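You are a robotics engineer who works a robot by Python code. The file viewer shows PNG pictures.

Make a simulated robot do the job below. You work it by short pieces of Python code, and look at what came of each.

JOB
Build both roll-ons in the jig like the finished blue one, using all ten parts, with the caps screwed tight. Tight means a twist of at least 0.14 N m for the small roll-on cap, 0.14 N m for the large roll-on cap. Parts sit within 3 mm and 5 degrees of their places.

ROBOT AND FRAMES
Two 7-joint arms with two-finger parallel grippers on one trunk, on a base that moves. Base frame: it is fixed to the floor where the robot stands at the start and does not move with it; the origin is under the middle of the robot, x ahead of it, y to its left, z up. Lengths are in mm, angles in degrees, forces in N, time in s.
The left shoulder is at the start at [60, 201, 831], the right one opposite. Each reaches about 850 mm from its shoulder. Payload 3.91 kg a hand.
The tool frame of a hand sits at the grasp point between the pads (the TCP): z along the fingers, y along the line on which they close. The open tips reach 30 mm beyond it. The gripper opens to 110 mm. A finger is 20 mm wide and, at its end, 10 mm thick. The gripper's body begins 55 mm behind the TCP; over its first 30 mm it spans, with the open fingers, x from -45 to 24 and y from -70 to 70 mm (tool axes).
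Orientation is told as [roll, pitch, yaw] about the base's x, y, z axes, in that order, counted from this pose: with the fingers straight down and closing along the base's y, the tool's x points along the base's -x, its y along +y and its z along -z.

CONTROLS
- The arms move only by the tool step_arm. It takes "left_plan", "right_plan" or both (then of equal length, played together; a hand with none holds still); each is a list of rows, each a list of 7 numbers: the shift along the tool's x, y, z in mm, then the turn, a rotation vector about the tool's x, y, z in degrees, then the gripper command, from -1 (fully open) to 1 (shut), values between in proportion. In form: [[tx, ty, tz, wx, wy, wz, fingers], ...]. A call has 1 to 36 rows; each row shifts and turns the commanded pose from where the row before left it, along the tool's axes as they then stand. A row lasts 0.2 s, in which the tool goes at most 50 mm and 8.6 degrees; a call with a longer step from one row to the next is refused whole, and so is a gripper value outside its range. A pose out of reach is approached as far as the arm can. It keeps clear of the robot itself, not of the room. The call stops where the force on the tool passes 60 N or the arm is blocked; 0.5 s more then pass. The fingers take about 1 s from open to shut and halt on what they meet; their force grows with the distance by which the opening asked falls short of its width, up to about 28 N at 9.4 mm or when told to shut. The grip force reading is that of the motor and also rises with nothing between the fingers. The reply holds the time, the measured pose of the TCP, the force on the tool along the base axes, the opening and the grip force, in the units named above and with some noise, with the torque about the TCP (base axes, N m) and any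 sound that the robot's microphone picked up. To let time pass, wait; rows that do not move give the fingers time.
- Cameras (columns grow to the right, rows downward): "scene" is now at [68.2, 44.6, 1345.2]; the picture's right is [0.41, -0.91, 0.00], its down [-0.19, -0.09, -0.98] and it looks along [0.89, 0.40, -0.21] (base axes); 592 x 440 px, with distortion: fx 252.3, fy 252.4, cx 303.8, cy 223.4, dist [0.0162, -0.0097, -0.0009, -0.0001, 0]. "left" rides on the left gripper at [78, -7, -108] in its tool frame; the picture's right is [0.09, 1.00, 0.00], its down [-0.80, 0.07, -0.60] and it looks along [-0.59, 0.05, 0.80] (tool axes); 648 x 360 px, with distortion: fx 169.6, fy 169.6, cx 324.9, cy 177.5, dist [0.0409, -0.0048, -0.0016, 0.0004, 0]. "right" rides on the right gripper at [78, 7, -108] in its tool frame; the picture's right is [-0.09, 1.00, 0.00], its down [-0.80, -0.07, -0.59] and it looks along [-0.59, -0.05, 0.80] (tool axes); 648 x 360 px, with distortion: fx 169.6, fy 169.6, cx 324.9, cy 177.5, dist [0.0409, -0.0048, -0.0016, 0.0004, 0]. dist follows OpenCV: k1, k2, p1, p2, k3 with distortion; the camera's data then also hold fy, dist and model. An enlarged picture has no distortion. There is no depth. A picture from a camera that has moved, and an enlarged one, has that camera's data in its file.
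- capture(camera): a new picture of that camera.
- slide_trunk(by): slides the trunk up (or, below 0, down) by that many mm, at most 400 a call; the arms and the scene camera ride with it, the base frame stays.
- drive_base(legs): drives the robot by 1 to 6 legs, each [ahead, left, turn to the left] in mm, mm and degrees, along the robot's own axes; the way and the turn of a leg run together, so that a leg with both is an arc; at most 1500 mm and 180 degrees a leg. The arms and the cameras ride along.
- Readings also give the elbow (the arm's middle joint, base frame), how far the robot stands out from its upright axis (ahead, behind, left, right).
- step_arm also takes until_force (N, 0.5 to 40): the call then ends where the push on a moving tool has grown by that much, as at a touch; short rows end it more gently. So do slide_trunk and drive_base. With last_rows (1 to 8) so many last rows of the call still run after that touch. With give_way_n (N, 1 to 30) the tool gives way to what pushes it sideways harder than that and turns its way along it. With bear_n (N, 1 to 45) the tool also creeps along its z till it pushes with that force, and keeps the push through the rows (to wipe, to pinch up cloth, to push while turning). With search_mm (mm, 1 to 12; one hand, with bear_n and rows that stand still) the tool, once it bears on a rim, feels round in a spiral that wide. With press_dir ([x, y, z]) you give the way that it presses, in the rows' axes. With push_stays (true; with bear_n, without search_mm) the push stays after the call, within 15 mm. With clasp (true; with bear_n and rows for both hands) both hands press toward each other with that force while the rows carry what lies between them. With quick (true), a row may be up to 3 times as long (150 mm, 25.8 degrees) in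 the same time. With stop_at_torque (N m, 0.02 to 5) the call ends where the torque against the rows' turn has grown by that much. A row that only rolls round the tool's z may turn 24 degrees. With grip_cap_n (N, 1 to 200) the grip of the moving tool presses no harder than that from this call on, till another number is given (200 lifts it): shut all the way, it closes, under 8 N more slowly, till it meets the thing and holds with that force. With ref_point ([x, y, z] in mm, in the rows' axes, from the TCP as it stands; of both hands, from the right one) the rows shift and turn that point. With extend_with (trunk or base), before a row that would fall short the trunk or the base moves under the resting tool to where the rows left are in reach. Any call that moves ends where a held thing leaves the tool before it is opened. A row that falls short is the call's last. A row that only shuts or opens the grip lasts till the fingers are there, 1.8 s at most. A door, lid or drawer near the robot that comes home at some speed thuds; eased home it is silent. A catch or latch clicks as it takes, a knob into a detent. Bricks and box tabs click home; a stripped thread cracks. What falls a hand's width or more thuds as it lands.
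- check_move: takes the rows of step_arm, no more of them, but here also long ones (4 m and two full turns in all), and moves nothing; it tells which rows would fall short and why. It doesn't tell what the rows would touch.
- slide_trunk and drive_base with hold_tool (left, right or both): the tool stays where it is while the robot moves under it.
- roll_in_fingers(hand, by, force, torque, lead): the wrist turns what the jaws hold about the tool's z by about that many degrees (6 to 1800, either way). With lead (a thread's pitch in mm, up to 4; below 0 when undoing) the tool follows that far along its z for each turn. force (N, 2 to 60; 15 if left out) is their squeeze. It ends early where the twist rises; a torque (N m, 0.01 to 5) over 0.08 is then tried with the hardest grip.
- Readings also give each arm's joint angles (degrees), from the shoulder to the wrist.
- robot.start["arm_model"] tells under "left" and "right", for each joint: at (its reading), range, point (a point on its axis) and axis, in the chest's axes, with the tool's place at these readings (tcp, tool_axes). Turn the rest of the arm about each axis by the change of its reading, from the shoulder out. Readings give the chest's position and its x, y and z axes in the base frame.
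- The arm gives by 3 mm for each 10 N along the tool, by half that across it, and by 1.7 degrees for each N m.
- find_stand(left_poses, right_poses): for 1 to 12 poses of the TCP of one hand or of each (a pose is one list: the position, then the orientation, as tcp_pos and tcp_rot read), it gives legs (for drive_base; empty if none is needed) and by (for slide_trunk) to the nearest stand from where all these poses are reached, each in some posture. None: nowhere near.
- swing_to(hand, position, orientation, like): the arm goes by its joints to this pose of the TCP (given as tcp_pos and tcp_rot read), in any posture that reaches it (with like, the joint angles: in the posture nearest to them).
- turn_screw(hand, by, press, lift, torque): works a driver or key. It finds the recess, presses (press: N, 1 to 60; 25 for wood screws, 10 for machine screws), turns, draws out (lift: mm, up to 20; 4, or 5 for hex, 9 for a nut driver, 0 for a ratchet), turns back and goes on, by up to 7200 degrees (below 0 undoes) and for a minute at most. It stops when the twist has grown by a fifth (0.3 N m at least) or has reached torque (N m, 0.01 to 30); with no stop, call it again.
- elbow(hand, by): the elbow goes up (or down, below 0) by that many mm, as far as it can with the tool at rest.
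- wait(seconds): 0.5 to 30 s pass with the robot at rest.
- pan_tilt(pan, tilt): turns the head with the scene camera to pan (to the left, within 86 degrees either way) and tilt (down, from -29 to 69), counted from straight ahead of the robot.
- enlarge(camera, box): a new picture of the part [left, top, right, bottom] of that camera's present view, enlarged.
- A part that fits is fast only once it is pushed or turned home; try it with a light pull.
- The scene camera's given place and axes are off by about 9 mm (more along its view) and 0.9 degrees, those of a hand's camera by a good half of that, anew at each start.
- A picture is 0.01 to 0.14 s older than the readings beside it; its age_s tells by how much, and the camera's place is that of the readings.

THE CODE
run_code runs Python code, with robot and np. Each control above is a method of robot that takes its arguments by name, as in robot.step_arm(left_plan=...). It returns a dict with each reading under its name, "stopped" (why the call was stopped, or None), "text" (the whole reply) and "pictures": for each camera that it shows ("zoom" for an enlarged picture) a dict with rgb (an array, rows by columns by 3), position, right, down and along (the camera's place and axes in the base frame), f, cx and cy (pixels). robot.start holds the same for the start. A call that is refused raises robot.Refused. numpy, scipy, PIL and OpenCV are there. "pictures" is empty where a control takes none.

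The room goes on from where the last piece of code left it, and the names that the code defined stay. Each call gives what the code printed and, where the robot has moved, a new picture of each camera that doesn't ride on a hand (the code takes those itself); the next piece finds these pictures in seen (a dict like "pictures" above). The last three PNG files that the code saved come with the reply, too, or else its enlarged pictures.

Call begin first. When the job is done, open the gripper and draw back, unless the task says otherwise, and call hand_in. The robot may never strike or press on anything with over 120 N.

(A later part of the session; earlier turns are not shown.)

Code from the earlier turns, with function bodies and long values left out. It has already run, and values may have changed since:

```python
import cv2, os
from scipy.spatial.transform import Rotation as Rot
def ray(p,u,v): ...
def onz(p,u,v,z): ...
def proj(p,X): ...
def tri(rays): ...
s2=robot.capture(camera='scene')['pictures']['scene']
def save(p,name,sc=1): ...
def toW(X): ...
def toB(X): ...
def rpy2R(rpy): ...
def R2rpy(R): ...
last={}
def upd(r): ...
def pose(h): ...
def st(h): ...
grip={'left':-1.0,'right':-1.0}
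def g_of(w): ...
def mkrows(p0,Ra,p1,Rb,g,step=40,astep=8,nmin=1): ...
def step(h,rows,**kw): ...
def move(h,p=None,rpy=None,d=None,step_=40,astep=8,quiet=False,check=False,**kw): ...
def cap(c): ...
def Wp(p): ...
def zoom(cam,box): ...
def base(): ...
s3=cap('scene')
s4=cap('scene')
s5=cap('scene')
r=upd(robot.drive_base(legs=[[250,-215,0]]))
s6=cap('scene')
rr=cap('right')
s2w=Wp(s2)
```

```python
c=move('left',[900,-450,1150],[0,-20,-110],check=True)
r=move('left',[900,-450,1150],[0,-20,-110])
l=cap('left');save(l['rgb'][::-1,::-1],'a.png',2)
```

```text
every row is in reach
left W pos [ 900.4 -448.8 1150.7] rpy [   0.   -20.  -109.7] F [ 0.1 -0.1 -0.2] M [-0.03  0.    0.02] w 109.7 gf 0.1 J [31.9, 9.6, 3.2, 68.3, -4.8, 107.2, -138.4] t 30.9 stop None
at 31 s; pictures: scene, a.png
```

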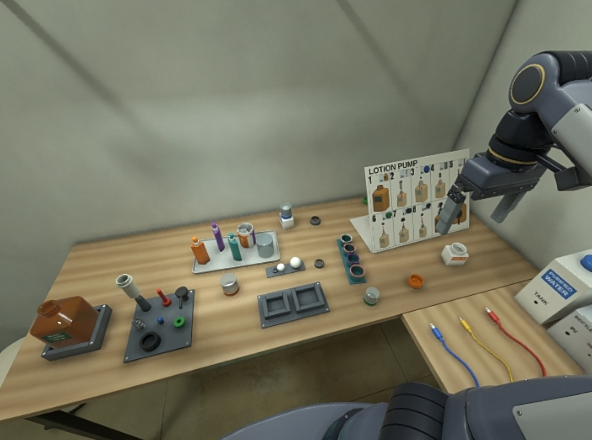

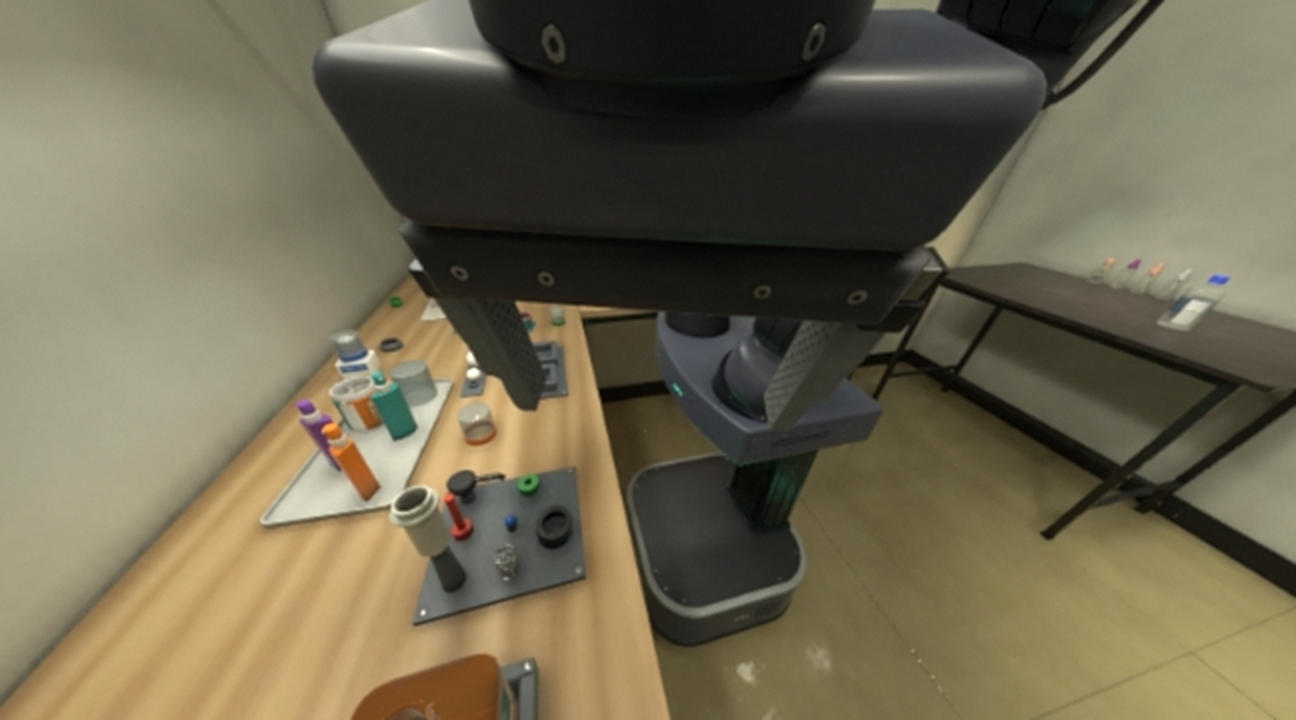

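```python
l1=l
r=move('left',[720,-420,1080],[0,-40,-95])
l2=cap('left');save(l2['rgb'][::-1,::-1],'a.png',2)
def fl(p,u,v,sc=2):  # flipped, scaled picture coords -> raw pixel
    Hh,Ww=p['rgb'].shape[:2]
    return (Ww-1-((u+.5)/sc-.5),Hh-1-((v+.5)/sc-.5))
for nm,X in dict(a=[700,-886,880],b=[700,-886,780],c=[608,-600,880],d=[608,-600,780]).items():
    print(nm,[(np.array([647,359])-proj(p,X))*2 for p in(l1,l2)])
```

```text
left W pos [ 719.8 -421.2 1079.6] rpy [ -0.1 -39.8 -94.9] F [-0.2  0.1  0. ] M [-0.01  0.01 -0.01] w 109.7 gf 0.0 J [53.1, 2.3, -15.1, 89.1, 5.1, 108.1, -161.9] t 33.0 stop None
a [array([680.18186355, 346.27920788]), array([644.82676803, 408.00220545])]
b [array([676.1088503 , 386.10144781]), array([641.86532674, 456.74410648])]
c [array([815.47149779, 443.81147711]), array([738.02037445, 513.65008462])]
d [array([795.71367558, 489.96944176]), array([727.82133869, 593.46845578])]
at 33 s; pictures: scene, a.png
```

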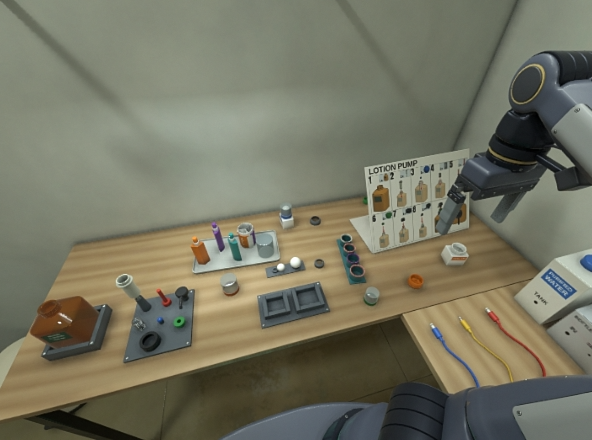

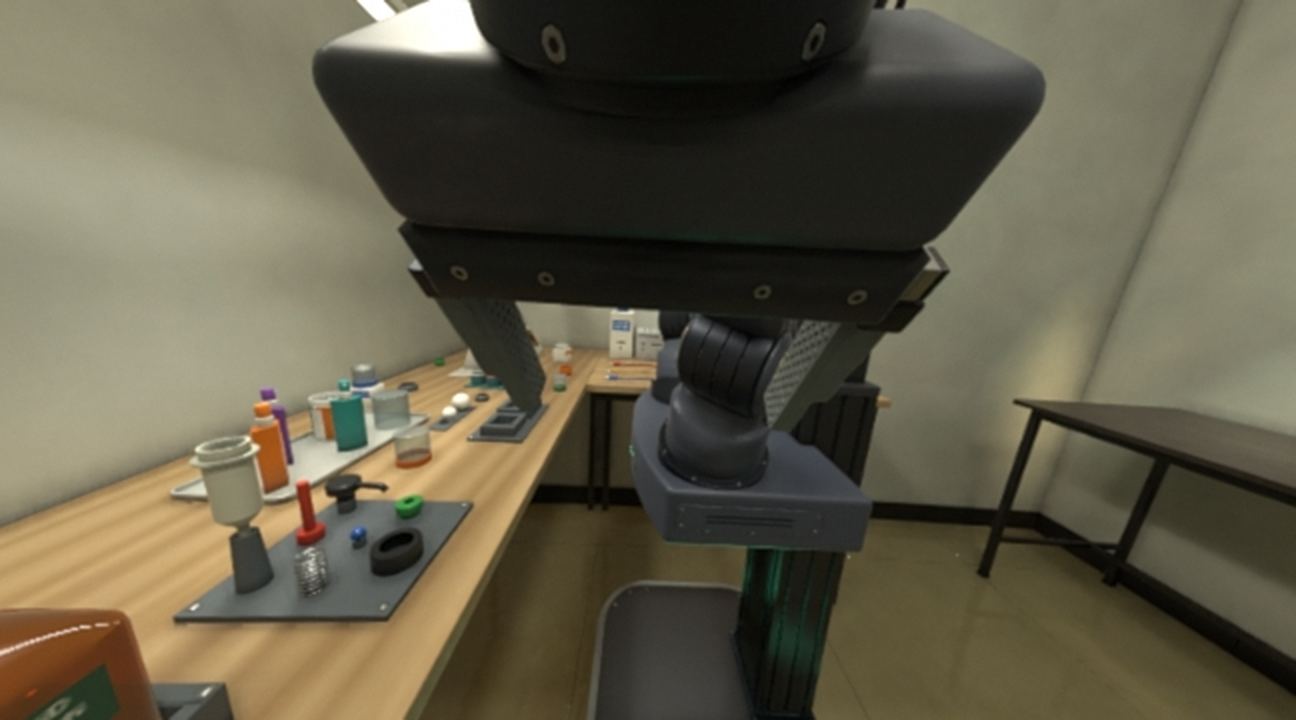

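```python
def T2(*a):
    X,e=tri([ray(p,*fl(p,u,v)) for p,u,v in a]);return X.round(),np.round(e,1)
print('front-left bottom',T2((l1,743,463),(l2,666,540)))
print('front-left top',T2((l1,748,433),(l2,666,492)))
print('rear-left top',T2((l1,881,407),(l2,871,502)))
print('led',T2((l1,677,389),(l2,632,453)))
c=move('left',[1180,-720,1120],[0,-35,-75],check=True)
r=move('left',[900,-560,1150],[0,-35,-85])
r=move('left',[1180,-720,1150],[0,-35,-75])
l3=cap('left');save(l3['rgb'][::-1,::-1],'a.png',2)
```

```text
front-left bottom (array([ 675., -650.,  802.]), array([0.1, 0.1]))
front-left top (array([ 679., -651.,  867.]), array([0.2, 0.2]))
rear-left top (array([ 419., -668.,  855.]), array([1.1, 1.1]))
led (array([ 721., -834.,  817.]), array([0.1, 0.1]))
every row is in reach
left W pos [ 900.3 -559.9 1150.1] rpy [  0.  -35.2 -85.4] F [ 0.  -0.2 -0.4] M [ 0.04 -0.02 -0.01] w 109.7 gf 0.0 J [31.2, -0.1, 6.2, 87.2, 14.8, 96.6, -109.6] t 35.2 stop None
left W pos [1179.9 -716.6 1150.5] rpy [ -0.3 -34.9 -74.8] F [ 0.4 -0.2 -0.2] M [ 0.04 -0.04  0.  ] w 109.7 gf 0.0 J [2.8, 44.2, 15.0, 36.1, 2.2, 90.4, -69.1] t 37.5 stop None
at 37 s; pictures: scene, a.png
```

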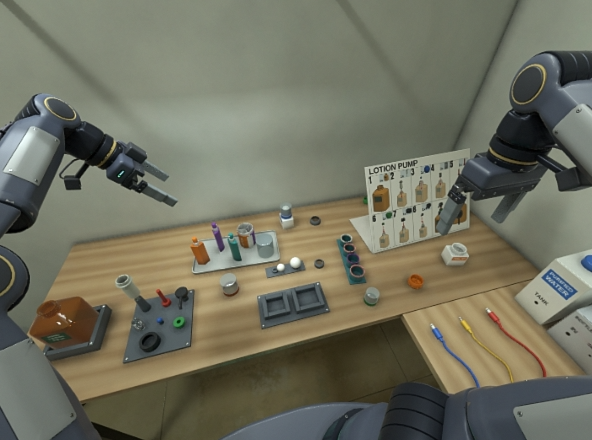

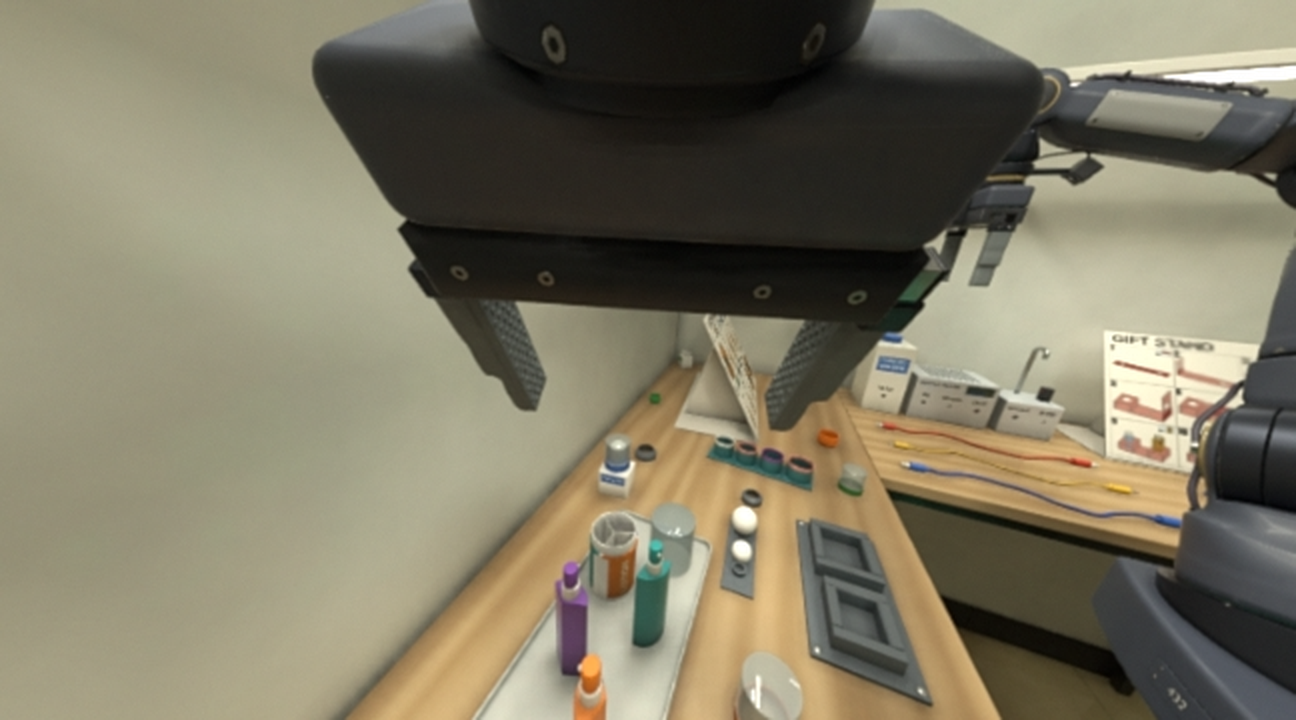

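```python
def zf(cam,box,name,sc=2):
    # box in flipped 2x coords of a hand camera
    l_,t,r_,b=box
    z=zoom(cam,[648-r_/2,360-b/2,648-l_/2,360-t/2]); save(z['rgb'][::-1,::-1],name,sc); return z
z1=zf('left',[600,300,816,440],'a.png')
z2=zf('left',[540,400,756,520],'b.png')
print(z1['rgb'].shape)
for n,(u,v) in dict(bot=(686,367),hous=(655,402),corner=(675,365),foot=(675,427),cardB=(757,440)).items(): print(n,onz(l3,*fl(l3,u,v),826).round())
```

```text
(359, 648, 3)
bot [ 1345. -1661.   826.]
hous [ 1356. -1354.   826.]
corner [ 1383. -1663.   826.]
foot [ 1278. -1251.   826.]
cardB [ 1106. -1271.   826.]
at 37 s; pictures: a.png, b.png
```

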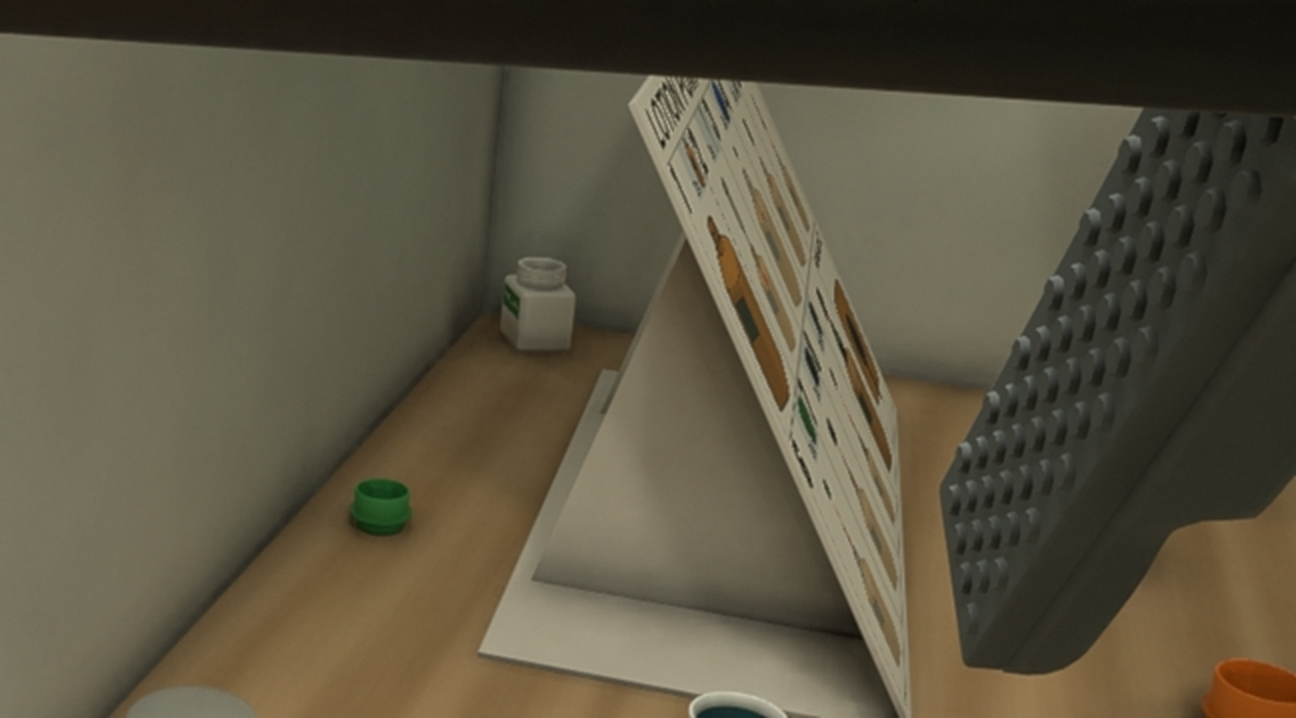

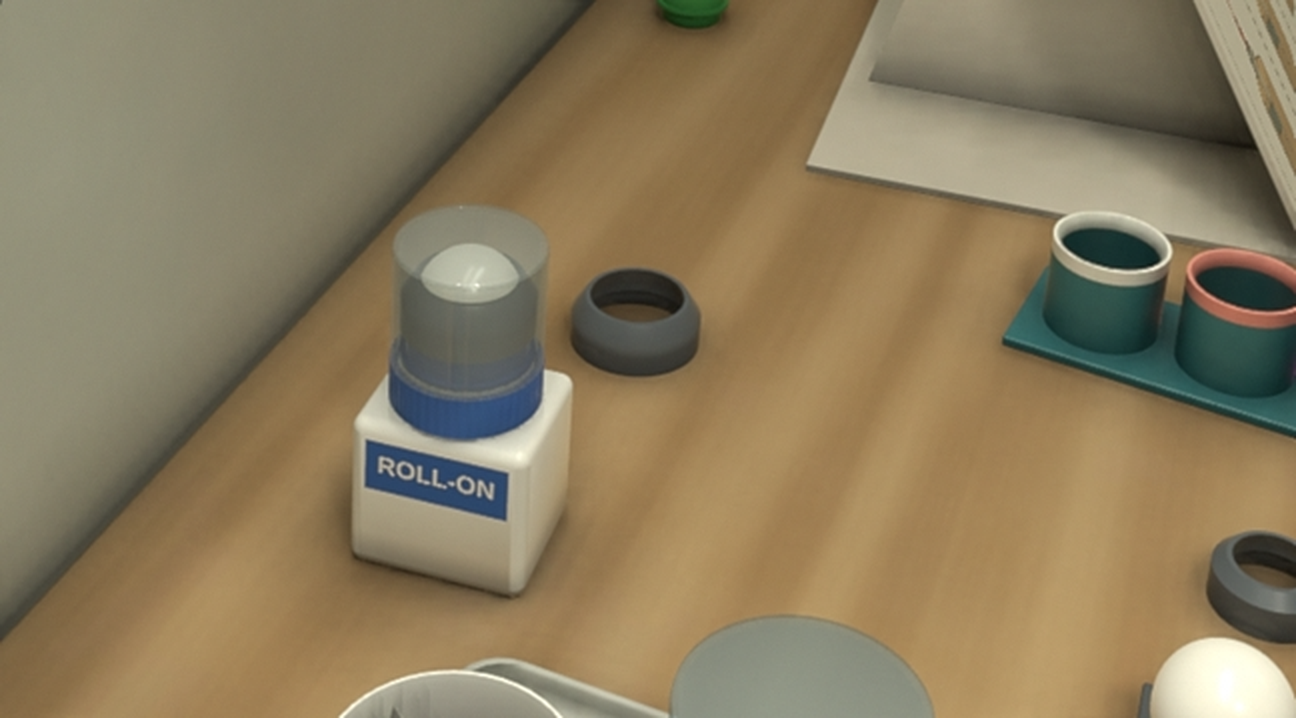

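```python
r=move('left',[950,-740,1100],[0,0,-30])
r=move('left',[940,-790,960],[0,0,0])
l=cap('left');save(l['rgb'][::-1,::-1],'a.png',2)
print({k:v for k,v in l.items() if k!='rgb'})
p,R=pose('left');print(R.T@(l['position']-p),R.T@l['right'],R.T@l['down'],R.T@l['along'])
```

```text
left W pos [ 949.4 -741.2 1099.4] rpy [  0.4  -0.3 -29.8] F [-0.7 -0.2  0.4] M [ 0.02 -0.03  0.02] w 109.7 gf 0.1 J [-20.0, 12.3, 3.9, 94.8, -19.7, 81.6, -1.6] t 39.7 stop None
left W pos [ 940.1 -791.2  958.9] rpy [ 0.   0.1 -0.1] F [ 0.7  0.7 -0.3] M [-0.    0.01  0.01] w 109.7 gf 0.0 J [-24.3, 24.4, -1.0, 109.9, -21.8, 56.0, 37.2] t 41.0 stop None
{'position': array([ 863.79665851, -799.47706831, 1066.7       ]), 'right': array([-0.08641067,  0.99620365,  0.0016    ]), 'down': array([0.80168184, 0.06847538, 0.5938    ]), 'along': array([ 0.59140667,  0.05250778, -0.8046    ]), 'f': 169.6, 'cx': 324.9, 'cy': 177.5, 'fy': 169.6, 'dist': array([ 0.0409, -0.0048, -0.0016,  0.0004,  0.    ]), 'model': 'radial', 'age_s': 0.041}
[  76.52569421   -8.38814896 -107.66660152] [ 0.0881519   0.99605132 -0.00144615] [-0.80052351  0.06987447 -0.59519808] [-0.59271752  0.0535399   0.80356674]
at 41 s; pictures: scene, a.png
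```

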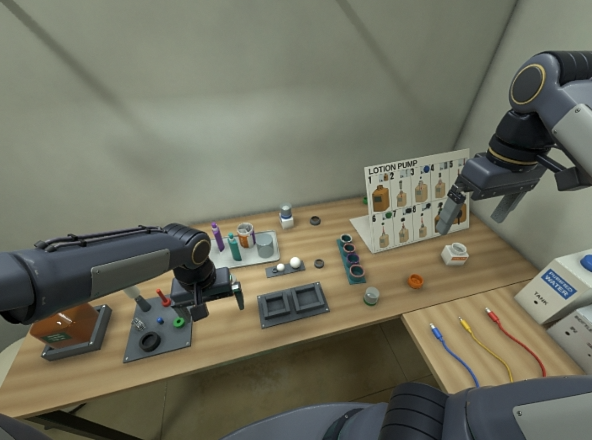

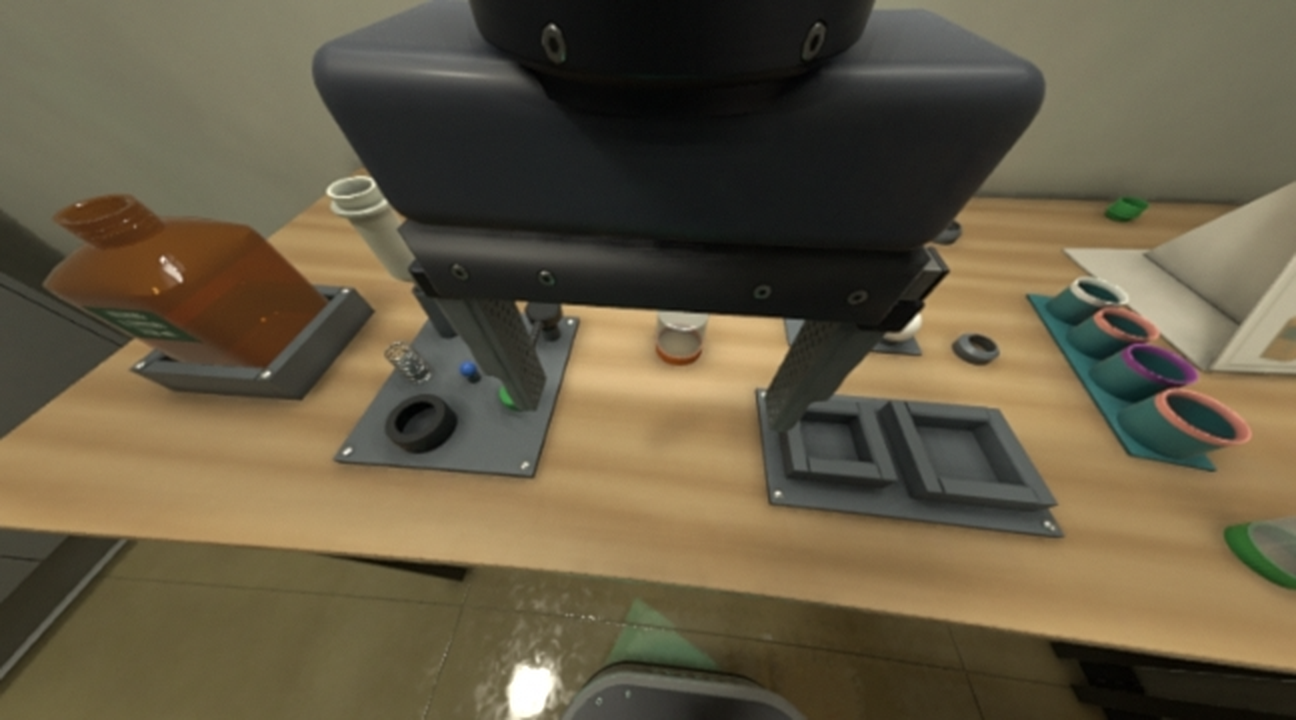

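```python
r=robot.capture(camera='left');print(r.keys());print(r['text'])
for i in range(4):
    r=upd(robot.wait(seconds=0.5)); l=cap('left');p,R=pose('left');print(p.round(2),R2rpy(R).round(2),l['position'].round(2),(R.T@(l['position']-p)).round(2),(R.T@l['along']).round(4))
grip['left']=1.0
r=step('left',[[0,0,0,0,0,0,1]])
r=move('left',[940,-790,885],[0,0,0])
r=move('left',d=[0,0,-45],step_=2,until_force=3)
print(r['text'])
```

```text
dict_keys(['stopped', 'text', 'taken', 'pictures'])
taken
[ 939.97 -790.85  959.3 ] [0.  0.2 0. ] [ 862.92 -798.74 1066.3 ] [  77.42   -7.89 -106.73] [-0.5924  0.0506  0.8041]
[ 940.07 -790.83  959.4 ] [-0.   0.2 -0.1] [ 862.92 -798.74 1066.4 ] [  77.5    -8.05 -106.73] [-0.5924  0.0515  0.804 ]
[ 940.07 -790.83  959.4 ] [-0.   0.2 -0.1] [ 862.92 -798.74 1066.3 ] [  77.5    -8.05 -106.63] [-0.5924  0.0515  0.804 ]
[ 940.07 -790.83  959.4 ] [-0.   0.2 -0.1] [ 862.92 -798.74 1066.3 ] [  77.5    -8.05 -106.63] [-0.5924  0.0515  0.804 ]
left W pos [ 939.2 -791.4  883.8] rpy [-0.  -0.1 -0.1] F [ 0.3  0.3 -0.8] M [0.01 0.01 0.  ] w 0.0 gf 21.6 J [-22.6, 33.0, -3.7, 114.5, -25.6, 42.2, 39.9] t 45.7 stop None
left W pos [ 939.1 -790.5  839.2] rpy [0. 0. 0.] F [-0.6 -0.1 -0.5] M [-0.01  0.02  0.05] w 0.0 gf 21.5 J [-22.0, 39.7, -6.1, 115.6, -28.0, 34.1, 41.8] t 50.6 stop None
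time: 50.6
left_tcp_pos: [968.5, 754.2, 839.2]
left_tcp_rot: [0.0, 0.0, 78.0]
left_contact_force: [0.0, -0.6, -0.5]
left_moment: [-0.02, -0.01, 0.05]
left_grip_width: 0.0
left_grip_force: 21.5
left_joint angles: [-22.0, 39.7, -6.1, 115.6, -28.0, 34.1, 41.8]
left_elbow: [824.8, 650.0, 1303.3]
right_tcp_pos: [1445.6, 561.7, 1199.3]
right_tcp_rot: [0.2, 0.1, 78.0]
right_contact_force: [-0.5, -0.6, -0.7]
right_moment: [-0.02, -0.01, 0.04]
right_grip_width: 109.9
right_grip_force: 0.1
right_joint angles: [-39.8, -12.3, -41.7, 81.6, -29.3, 105.1, -9.8]
right_elbow: [1333.4, 278.7, 1321.6]
left joints allow a turn about the tool's z of: [240.0, -210.0]
trunk travel left (down, up): [-474.0, 116.0]
robot x, y, heading: [981.0, 352.2, 77.9]
stands out: [450.0, 287.0, 292.0, 480.0]
chest position: [982.5, 350.7, 1029.8]
chest axes: [[0.209, 0.9779, -0.0013], [-0.9779, 0.209, 0.0008], [0.0011, 0.0011, 1.0]]
head pan, tilt: [-14.9, 42.0]
at 51 s; pictures: scene
```

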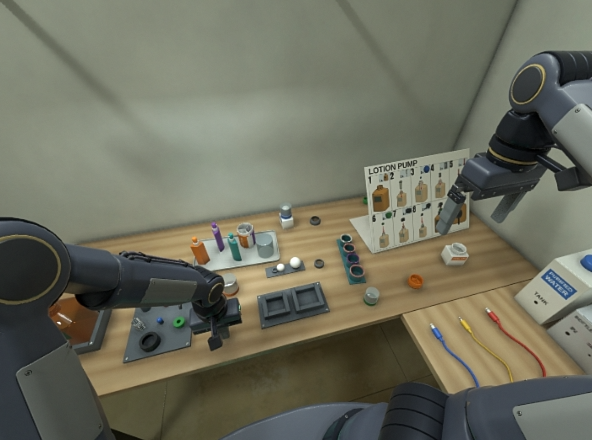

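```python
l4=cap('left');save(l4['rgb'][::-1,::-1],'a.png',2)
r=move('left',d=[0,0,-20],step_=1.5,until_force=3)
l5=cap('left');save(l5['rgb'][::-1,::-1],'b.png',2)
```

```text
STOPPED stopped in row 8 (left hand): the force on the tool changed by as much as was asked; the commanded pose now lies on the row's line, as far along as the tool got
left W pos [ 939.6 -790.3  830.4] rpy [ 0.   0.  -0.1] F [ 0.1 -0.2  0.5] M [-0.01  0.01 -0.01] w 0.0 gf 21.5 J [-22.0, 41.0, -6.5, 115.6, -28.4, 32.7, 42.1] t 52.7 stop stopped in row 8 (left hand): the force on the tool changed by as much as was asked; the commanded pose now lies on the row's line, as far along as the tool got
at 53 s; pictures: scene, a.png, b.png
```

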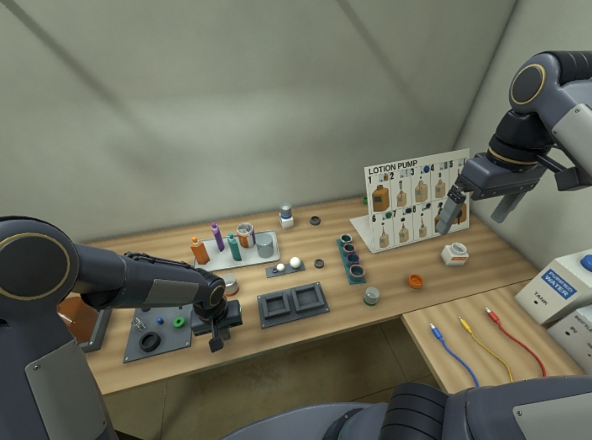

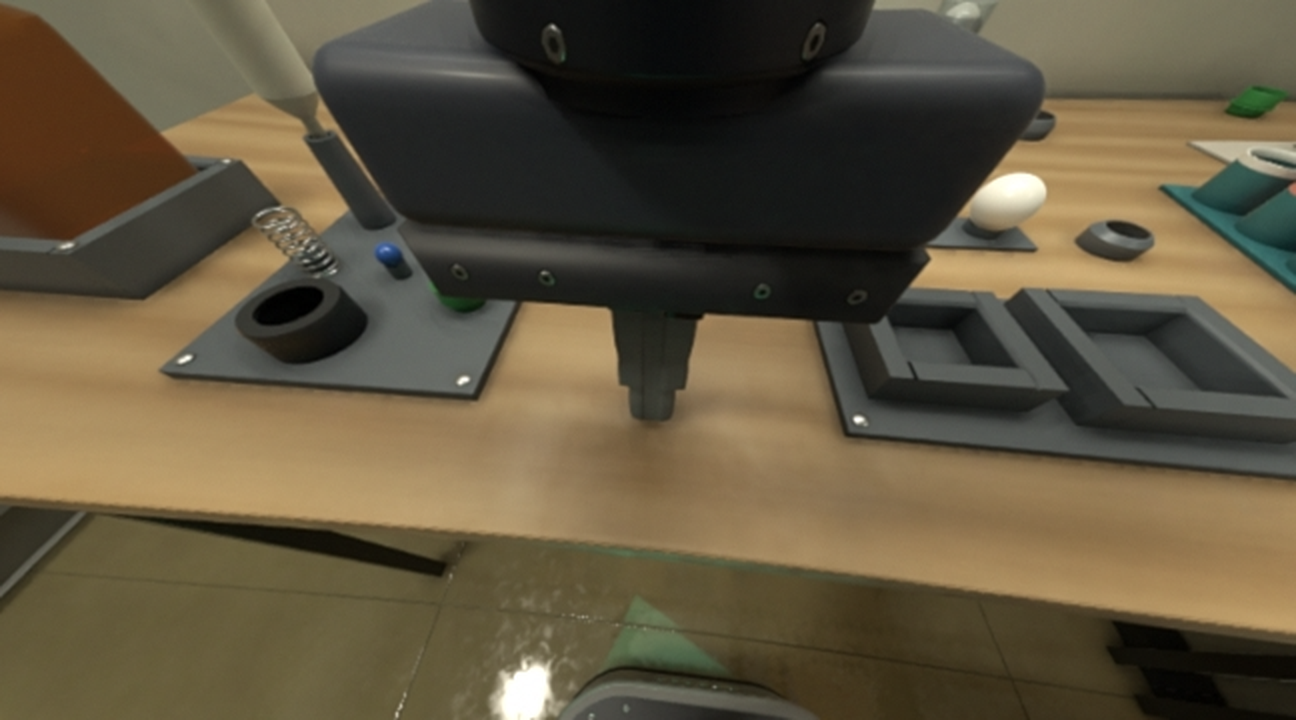

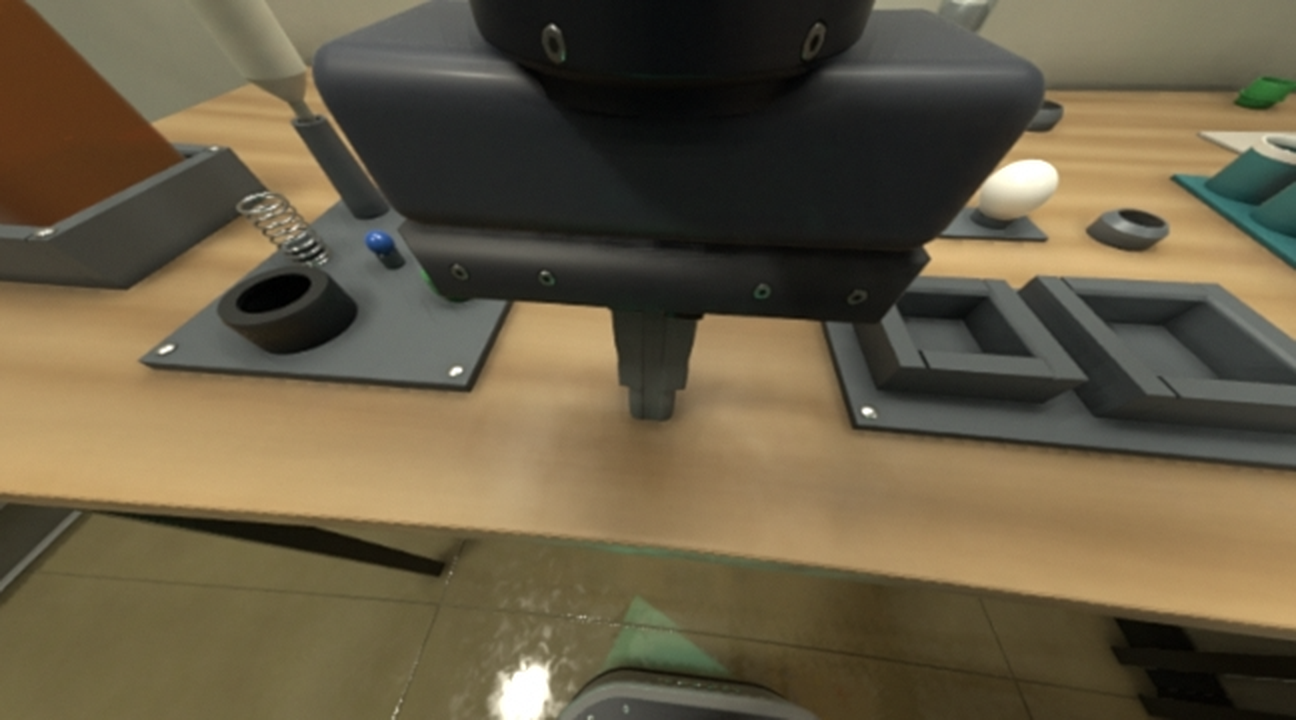

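```python
ZT=800.0
r=move('left',[940,-790,940],[0,0,0])
grip['left']=-1.0; r=step('left',[[0,0,0,0,0,0,-1]])
print(onz(l5,*fl(l5,868,412),806),onz(l5,*fl(l5,456,371),806),onz(l5,*fl(l5,166,349),806))
def cam_in(h,p):
    P,R=pose(h);return (R.T@(p['position']-P)).round(2)
r=move('left',[1000,-950,960],[0,0,0]); upd(robot.wait(seconds=0.5))
l=cap('left');save(l['rgb'][::-1,::-1],'a.png',2);print(cam_in('left',l))
s=cap('scene')
```

```text
left W pos [ 939.2 -788.3  938.3] rpy [ 0.   0.  -0.1] F [-0.3  0.  -0.4] M [ 0.02 -0.03  0.  ] w 0.0 gf 21.4 J [-24.1, 26.1, -2.3, 111.9, -22.5, 51.9, 37.5] t 54.4 stop None
[ 941.83614065 -885.68720126  806.        ] [ 947.02887531 -700.56776877  806.        ] [ 948.27351944 -563.85041528  806.        ]
left W pos [ 998.2 -951.2  959.7] rpy [ 0.  -0.2  0.2] F [-0.4 -0.3  0.1] M [-0.02 -0.   -0.01] w 109.5 gf 0.1 J [-36.3, 46.7, 1.3, 82.0, -18.7, 64.9, 47.6] t 57.6 stop None
[  76.75   -6.96 -108.1 ]
at 58 s; pictures: scene, a.png
```

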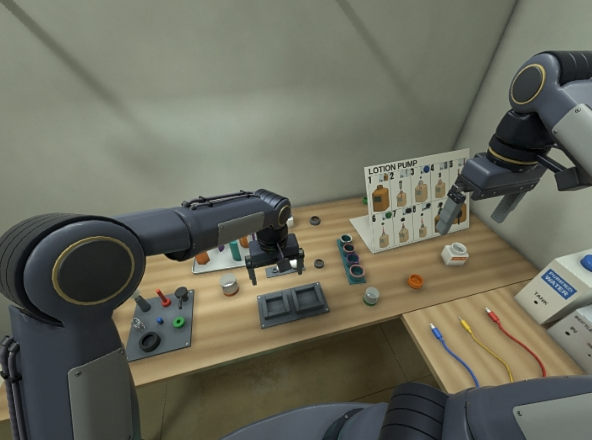

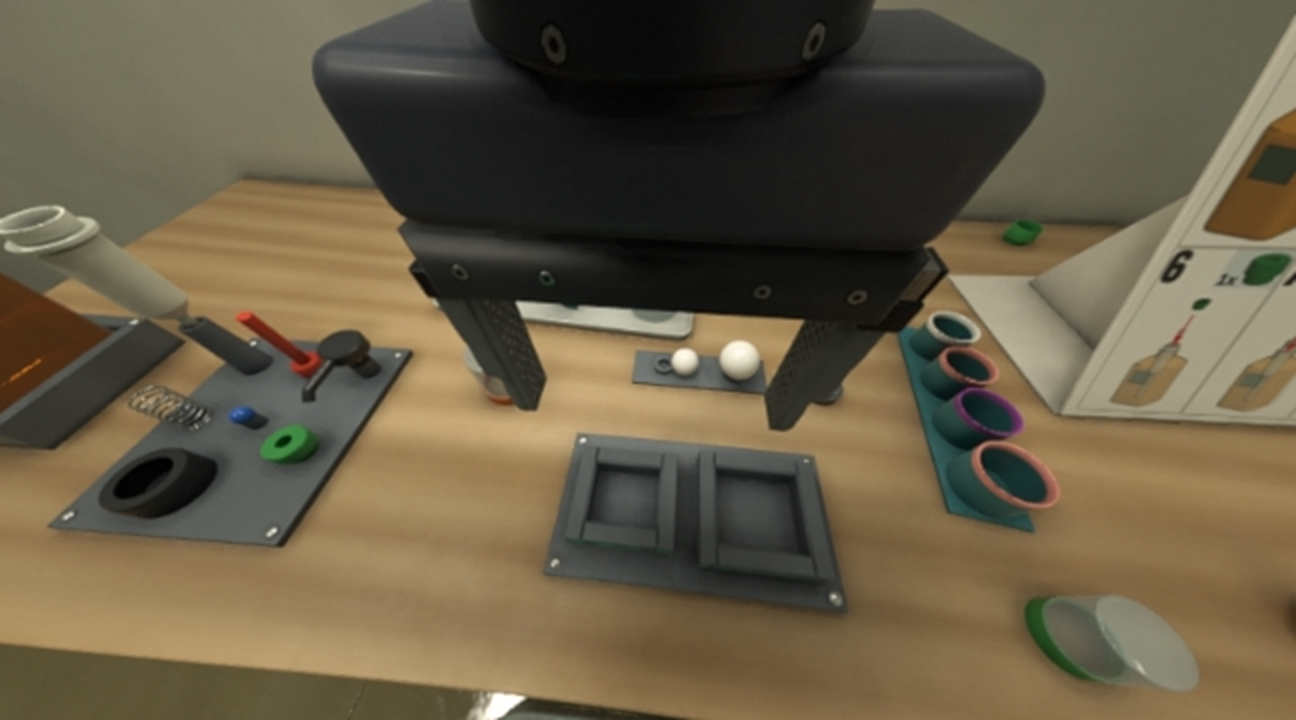

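```python
import time
F={}
for n,(u,v) in dict(j_fl=(555,563),j_fr=(835,598),j_bl=(583,440),j_br=(806,461),p_fl=(68,515),p_fr=(271,532),p_br=(398,355)).items():
    F[n]=onz(l,*fl(l,u,v),806)
F['ballS']=onz(l,*fl(l,685,362),817);F['ballL']=onz(l,*fl(l,740,360),826)
print({k:v.round(1) for k,v in F.items()})
def zoomat(cam,p,X,half=54):
    u,v=proj(p,X);Hh,Ww=p['rgb'].shape[:2]
    hw=half;hh=half*Hh/Ww
    u=np.clip(u,hw,Ww-hw);v=np.clip(v,hh,Hh-hh)
    return zoom(cam,[u-hw,v-hh,u+hw,v+hh])
t=time.time();pat=[]
for n in F:
    z=zoomat('left',l,F[n]);u,v=proj(z,F[n])
    im=cv2.getRectSubPix(z['rgb'],(160,160),(u,v));pat.append(im)
print(time.time()-t,{k:v for k,v in z.items() if k!='rgb'})
save(np.vstack([np.hstack(pat[:5]),np.hstack(pat[5:]+[pat[0]*0])]),'a.png',1.6)
```

```text
{'j_fl': array([ 946.6, -896.6,  806. ]), 'j_fr': array([  945.2, -1075.6,   806. ]), 'j_bl': array([1033.1, -897.4,  806. ]), 'j_br': array([ 1032.3, -1075.5,   806. ]), 'p_fl': array([ 952.2, -558.6,  806. ]), 'p_fr': array([ 951. , -700.4,  806. ]), 'p_br': array([1104.6, -703.3,  806. ]), 'ballS': array([1112.6, -978.4,  817. ]), 'ballL': array([ 1112.4, -1026.5,   826. ])}
5.42625093460083 {'position': array([ 921.9079207 , -958.87835816, 1068.1       ]), 'right': array([-0.09132834,  0.99577177,  0.0015    ]), 'down': array([0.79971186, 0.07245271, 0.596     ]), 'along': array([ 0.5933885 ,  0.05568935, -0.803     ]), 'f': 1016.2, 'cx': 606.9, 'cy': 170.5, 'age_s': 0.042}
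at 58 s; pictures: a.png
```

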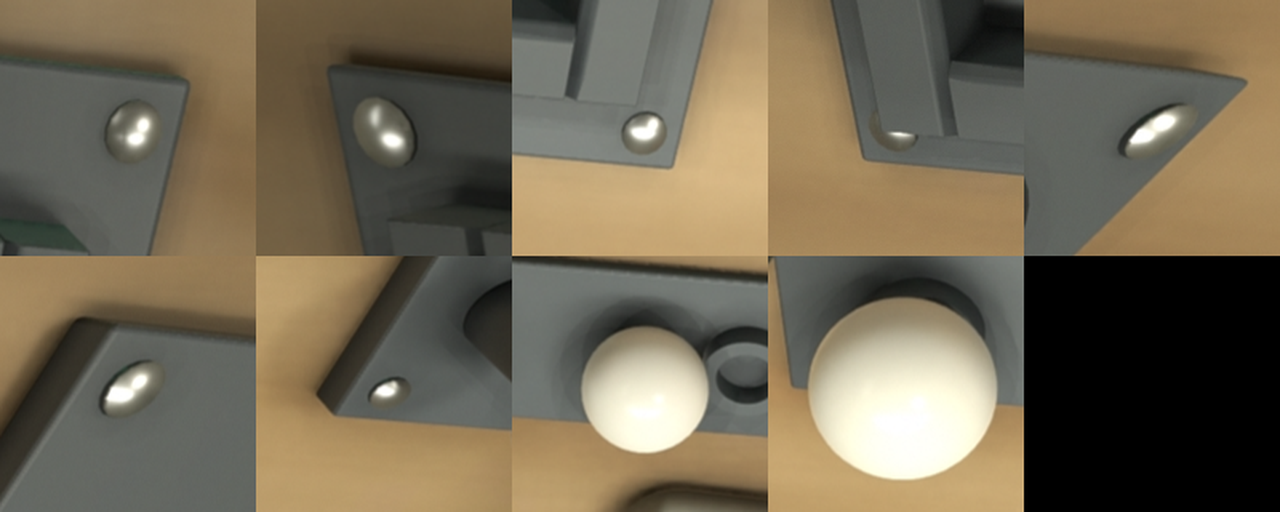

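```python
from scipy.optimize import least_squares, minimize
from scipy.ndimage import map_coordinates, gaussian_filter
def projN(p,X):
    X=np.asarray(X,float)-p['position']
    x,y,z=X@p['right'],X@p['down'],X@p['along']
    x=x/z;y=y/z
    if p.get('dist') is not None:
        k1,k2,p1,p2,k3=p['dist'];r2=x*x+y*y;s=1+k1*r2+k2*r2*r2+k3*r2**3
        x,y=x*s+2*p1*x*y+p2*(r2+2*x*x),y*s+p1*(r2+2*y*y)+2*p2*x*y
    return np.stack([p['f']*x+p['cx'],p.get('fy',p['f'])*y+p['cy']],-1)
def virt(p,X,half_mm,N=160,up=None):
    a=np.array(X,float)-p['position'];D=np.linalg.norm(a);a/=D
    if up is None: up=np.array([0,0,1.]) if abs(a[2])<0.9 else np.array([1.,0,0])
    r=np.cross(a,up);r/=np.linalg.norm(r);d=np.cross(a,r)
    f=N/2/half_mm*D;c=(N-1)/2
    g=(np.arange(N)-c)/f
    P=p['position']+100*(a+g[None,:,None]*r+g[:,None,None]*d)
    uv=projN(p,P).astype(np.float32)
    im=cv2.remap(p['rgb'],uv[...,0],uv[...,1],cv2.INTER_CUBIC)
    return dict(rgb=im,position=p['position'],right=r,down=d,along=a,f=f,cx=c,cy=c)
def circfit(im,r0,srch,rr=0.12):
    lab=cv2.cvtColor(im,cv2.COLOR_RGB2LAB).astype(float);lab[...,1:]*=2.5
    lab=np.stack([gaussian_filter(lab[...,i],1.2) for i in range(3)],-1)
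    gx=np.gradient(lab,axis=1);gy=np.gradient(lab,axis=0)
    th=np.linspace(0,2*np.pi,90,endpoint=False);cs,sn=np.cos(th),np.sin(th);c=(im.shape[0]-1)/2
    def sc(q,order=1):
        x=q[0]+q[2]*cs;y=q[1]+q[2]*sn
        v=sum((map_coordinates(gx[...,i],[y,x],order=order)*cs+map_coordinates(gy[...,i],[y,x],order=order)*sn)**2 for i in range(3))
        return -np.mean(np.log(1+np.sqrt(v)))
    ds=np.arange(-srch,srch+1,2.)
    XX,YY,RR=np.meshgrid(c+ds,c+ds,r0*np.array([1-rr,1-rr/2,1,1+rr/2,1+rr]))
    xi=np.clip(np.round(XX[...,None]+RR[...,None]*cs).astype(int),0,im.shape[1]-1);yi=np.clip(np.round(YY[...,None]+RR[...,None]*sn).astype(int),0,im.shape[0]-1)
    S=np.log(1+np.linalg.norm(gx[yi,xi]*cs[:,None]+gy[yi,xi]*sn[:,None],axis=-1)).mean(-1)
    i=np.unravel_index(S.argmax(),S.shape);q=np.array([XX[i],YY[i],RR[i]])
    o=minimize(sc,q,method='Nelder-Mead',options=dict(initial_simplex=q+np.vstack([np.zeros(3),np.eye(3)]),xatol=0.02))
    return o.x,-o.fun
RAD={n:3.3 for n in F};RAD['ballS']=12.5;RAD['ballL']=17.5
def camM(p): return np.array([p['right'],p['down'],p['along']]).T
views=[]
def visible(cam,p,X):
    u,v=proj(p,X);Hh,Ww=p['rgb'].shape[:2]
    if (np.array(X)-p['position'])@p['along']<=0: return False
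    if not(12<u<Ww-12 and 12<v<Hh-12): return False
    if cam!='scene' and v>190 and 110<u<500: return False
    return True
def collect(cam,feats=None):
    p=cap(cam);V=dict(cam=cam,p=p,z={},tcp=pose(cam) if cam!='scene' else None,chest=last['chest position'],pt=last['head pan, tilt'])
    for n in (feats or F):
        if visible(cam,p,F[n]): V['z'][n]=zoomat(cam,p,F[n],54 if cam!='scene' else 49)
    views.append(V);return V
collect('left')
for pos,rp in [([1000,-950,930],[0,0,-40]),([1000,-1000,930],[0,0,-85]),([980,-880,980],[0,-20,-70]),([1060,-930,980],[0,10,-10]),([1000,-900,930],[0,0,45]),([1000,-880,960],[0,0,90]),([960,-830,1000],[15,-15,20]),([960,-950,900],[0,-20,0])]:
    move('left',pos,rp,quiet=True);upd(robot.wait(seconds=0.5));st('left');V=collect('left');print(cam_in('left',V['p']),list(V['z']))
```

```text
left W pos [ 999.6 -950.8  928.9] rpy [  0.2   0.2 -39.9] F [-0.1 -0.4 -0.3] M [0. 0. 0.] w 109.5 gf 0.0 J [-30.0, 49.5, 9.4, 83.7, -26.4, 62.6, 12.5] t 60.4 stop None
[  77.03   -5.98 -107.75] ['j_fl', 'j_fr', 'j_bl', 'j_br', 'p_br', 'ballS']
left W pos [1000.  -998.1  930.1] rpy [  0.1  -0.1 -85.5] F [ 0.8 -0.5 -0.5] M [-0.01 -0.    0.01] w 109.5 gf 0.1 J [-28.8, 56.0, 19.3, 76.2, -33.5, 67.7, -25.7] t 62.6 stop None
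[  76.61   -5.58 -109.44] ['j_fr', 'j_bl', 'j_br', 'ballS', 'ballL']
left W pos [ 981.5 -880.6  981.4] rpy [  0.  -19.8 -69.8] F [0.3 0.1 0.4] M [ 0.   -0.01  0.01] w 109.5 gf 0.0 J [-6.1, 29.7, 25.9, 104.3, -24.0, 45.5, -26.1] t 64.3 stop None
[  78.24   -7.26 -107.88] ['j_fl', 'j_fr', 'j_bl', 'j_br', 'ballS', 'ballL']
left W pos [1058.1 -930.7  981.2] rpy [ -0.4  10.2 -10.2] F [-0.3 -0.3 -0.1] M [-0.    0.01  0.02] w 109.5 gf 0.0 J [-27.3, 56.2, 6.5, 58.6, -17.8, 86.0, 28.1] t 67.1 stop None
[  75.61   -7.22 -106.34] ['j_fl', 'j_fr', 'j_bl', 'j_br', 'p_fr', 'p_br', 'ballS', 'ballL']
left W pos [1000.6 -900.4  929.8] rpy [ 0.1 -0.4 45.3] F [ 0.6 -1.5 -0.1] M [ 0.   -0.01 -0.04] w 109.5 gf 0.0 J [-37.3, 44.5, -9.2, 90.4, -13.5, 56.4, 83.9] t 69.6 stop None
[  77.56   -7.72 -106.66] ['j_fl', 'j_bl', 'ballS', 'ballL']
left W pos [1001.2 -879.2  957.7] rpy [-0.   0.2 89.8] F [-0.5 -0.2  0.5] M [0.03 0.03 0.  ] w 109.5 gf 0.1 J [-43.1, 40.8, -19.4, 90.8, -5.9, 59.4, 120.4] t 71.7 stop None
[  78.08   -5.44 -108.23] ['j_fl', 'j_bl']
left W pos [ 959.8 -831.1 1000.9] rpy [ 14.9 -14.7  20. ] F [ 0.1  0.3 -0.1] M [-0.02 -0.    0.  ] w 109.5 gf 0.0 J [-47.4, 32.0, -12.3, 100.2, -32.0, 69.3, 73.6] t 74.4 stop None
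[  79.46   -7.96 -107.56] ['j_fl', 'j_bl', 'j_br', 'p_fl', 'p_fr', 'p_br', 'ballS', 'ballL']
left W pos [ 958.8 -948.4  900.3] rpy [  0.4 -20.4  -0.1] F [ 0.3 -0.  -0.1] M [-0.01 -0.   -0.01] w 109.5 gf 0.1 J [-50.4, 44.7, -8.5, 106.6, -41.7, 35.1, 76.6] t 76.2 stop None
[  77.96   -7.95 -108.11] ['j_fl', 'j_fr', 'j_bl', 'j_br', 'p_fr', 'p_br', 'ballS', 'ballL']
at 76 s; pictures: scene, 169_zoom.png, 170_zoom.png, 171_zoom.png
```

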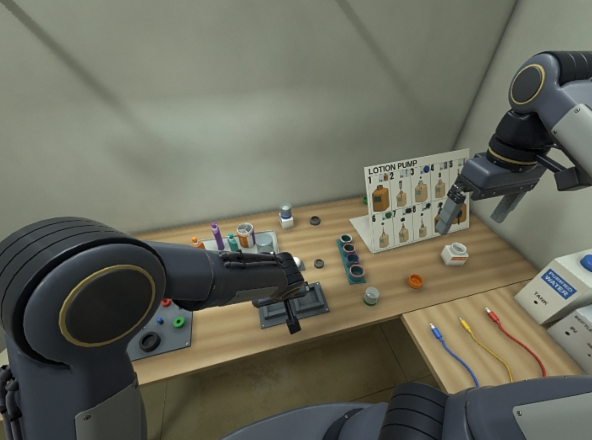

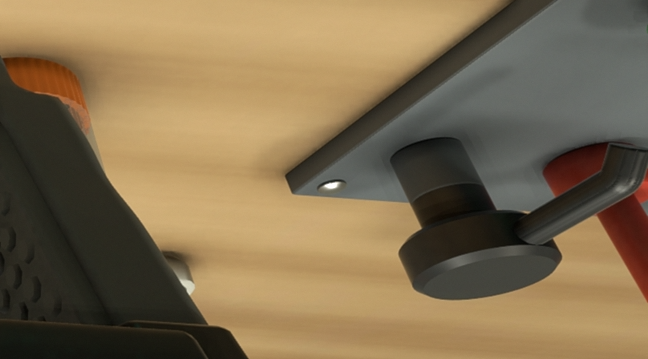

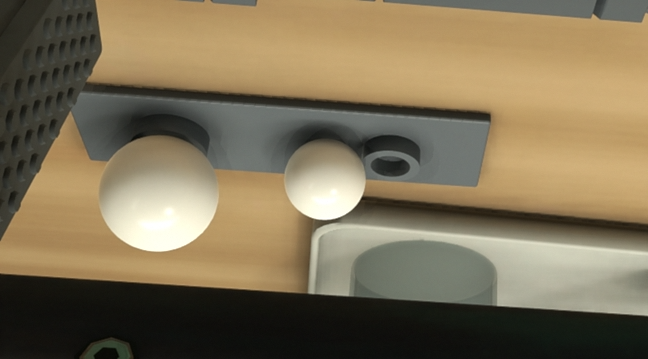

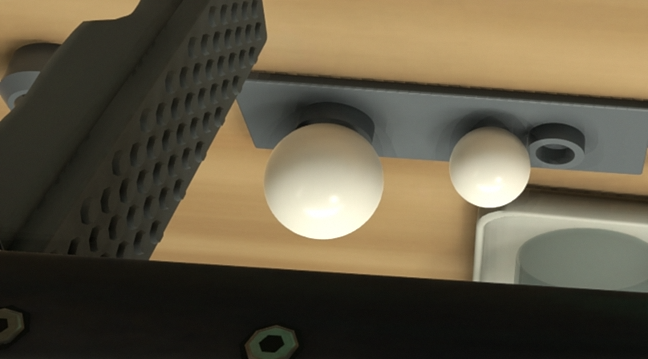

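```python
def ortho(p,X,half_mm,N=160):
    g=(np.arange(N)-(N-1)/2)/(N/2)*half_mm
    P=np.zeros((N,N,3));P[...,0]=X[0]-g[:,None];P[...,1]=X[1]-g[None,:];P[...,2]=X[2]
    uv=projN(p,P).astype(np.float32)
    return cv2.remap(p['rgb'],uv[...,0],uv[...,1],cv2.INTER_CUBIC)
CAL={'left':np.zeros(6),'right':np.zeros(6),'scene':np.zeros(6)}
def corr(p,cam,c=None):
    c=CAL[cam] if c is None else c
    q=dict(p);M=camM(p);M2=M@Rot.from_rotvec(np.radians(c[3:6])).as_matrix()
    q['position']=p['position']+M@c[:3];q['right'],q['down'],q['along']=M2.T
    return q
def detect(V,show):
    V['obs']={}
    for n,z0 in V['z'].items():
        z=corr(z0,V['cam']);N=160
        if n.startswith('ball'):
            half=RAD[n]*1.9;vp=virt(z,F[n],half,N);im=vp['rgb']
            q,s=circfit(im,RAD[n]/half*N/2,30,0.06);o,d=ray(vp,q[0],q[1]);X=o+d*200
            rad=q[2]/(N/2)*half
        else:
            half=14 if V['cam']!='scene' else 20;im=ortho(z,F[n],half,N);q,s=circfit(im,RAD[n]/half*N/2,46,0.1)
            X=F[n]+np.array([-(q[1]-79.5),-(q[0]-79.5),0])/80*half;rad=q[2]/80*half
        V['obs'][n]=(proj(z,X),s,rad)
        im=im.copy();cv2.circle(im,(int(q[0]*16),int(q[1]*16)),int(q[2]*16),(255,0,0),1,cv2.LINE_AA,4)
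        cv2.putText(im,f"{[id(v) for v in views].index(id(V))}{n} {s:.2f}",(2,14),0,0.45,(255,255,0),1)
        show.append(im)
def montage(ims,cols=8):
    ims=list(ims)
    while len(ims)%cols: ims.append(ims[0]*0)
    return np.vstack([np.hstack(ims[i:i+cols]) for i in range(0,len(ims),cols)])
show=[]
for V in views: detect(V,show)
save(montage(show),'a.png')
```

```text
at 76 s; pictures: a.png
```

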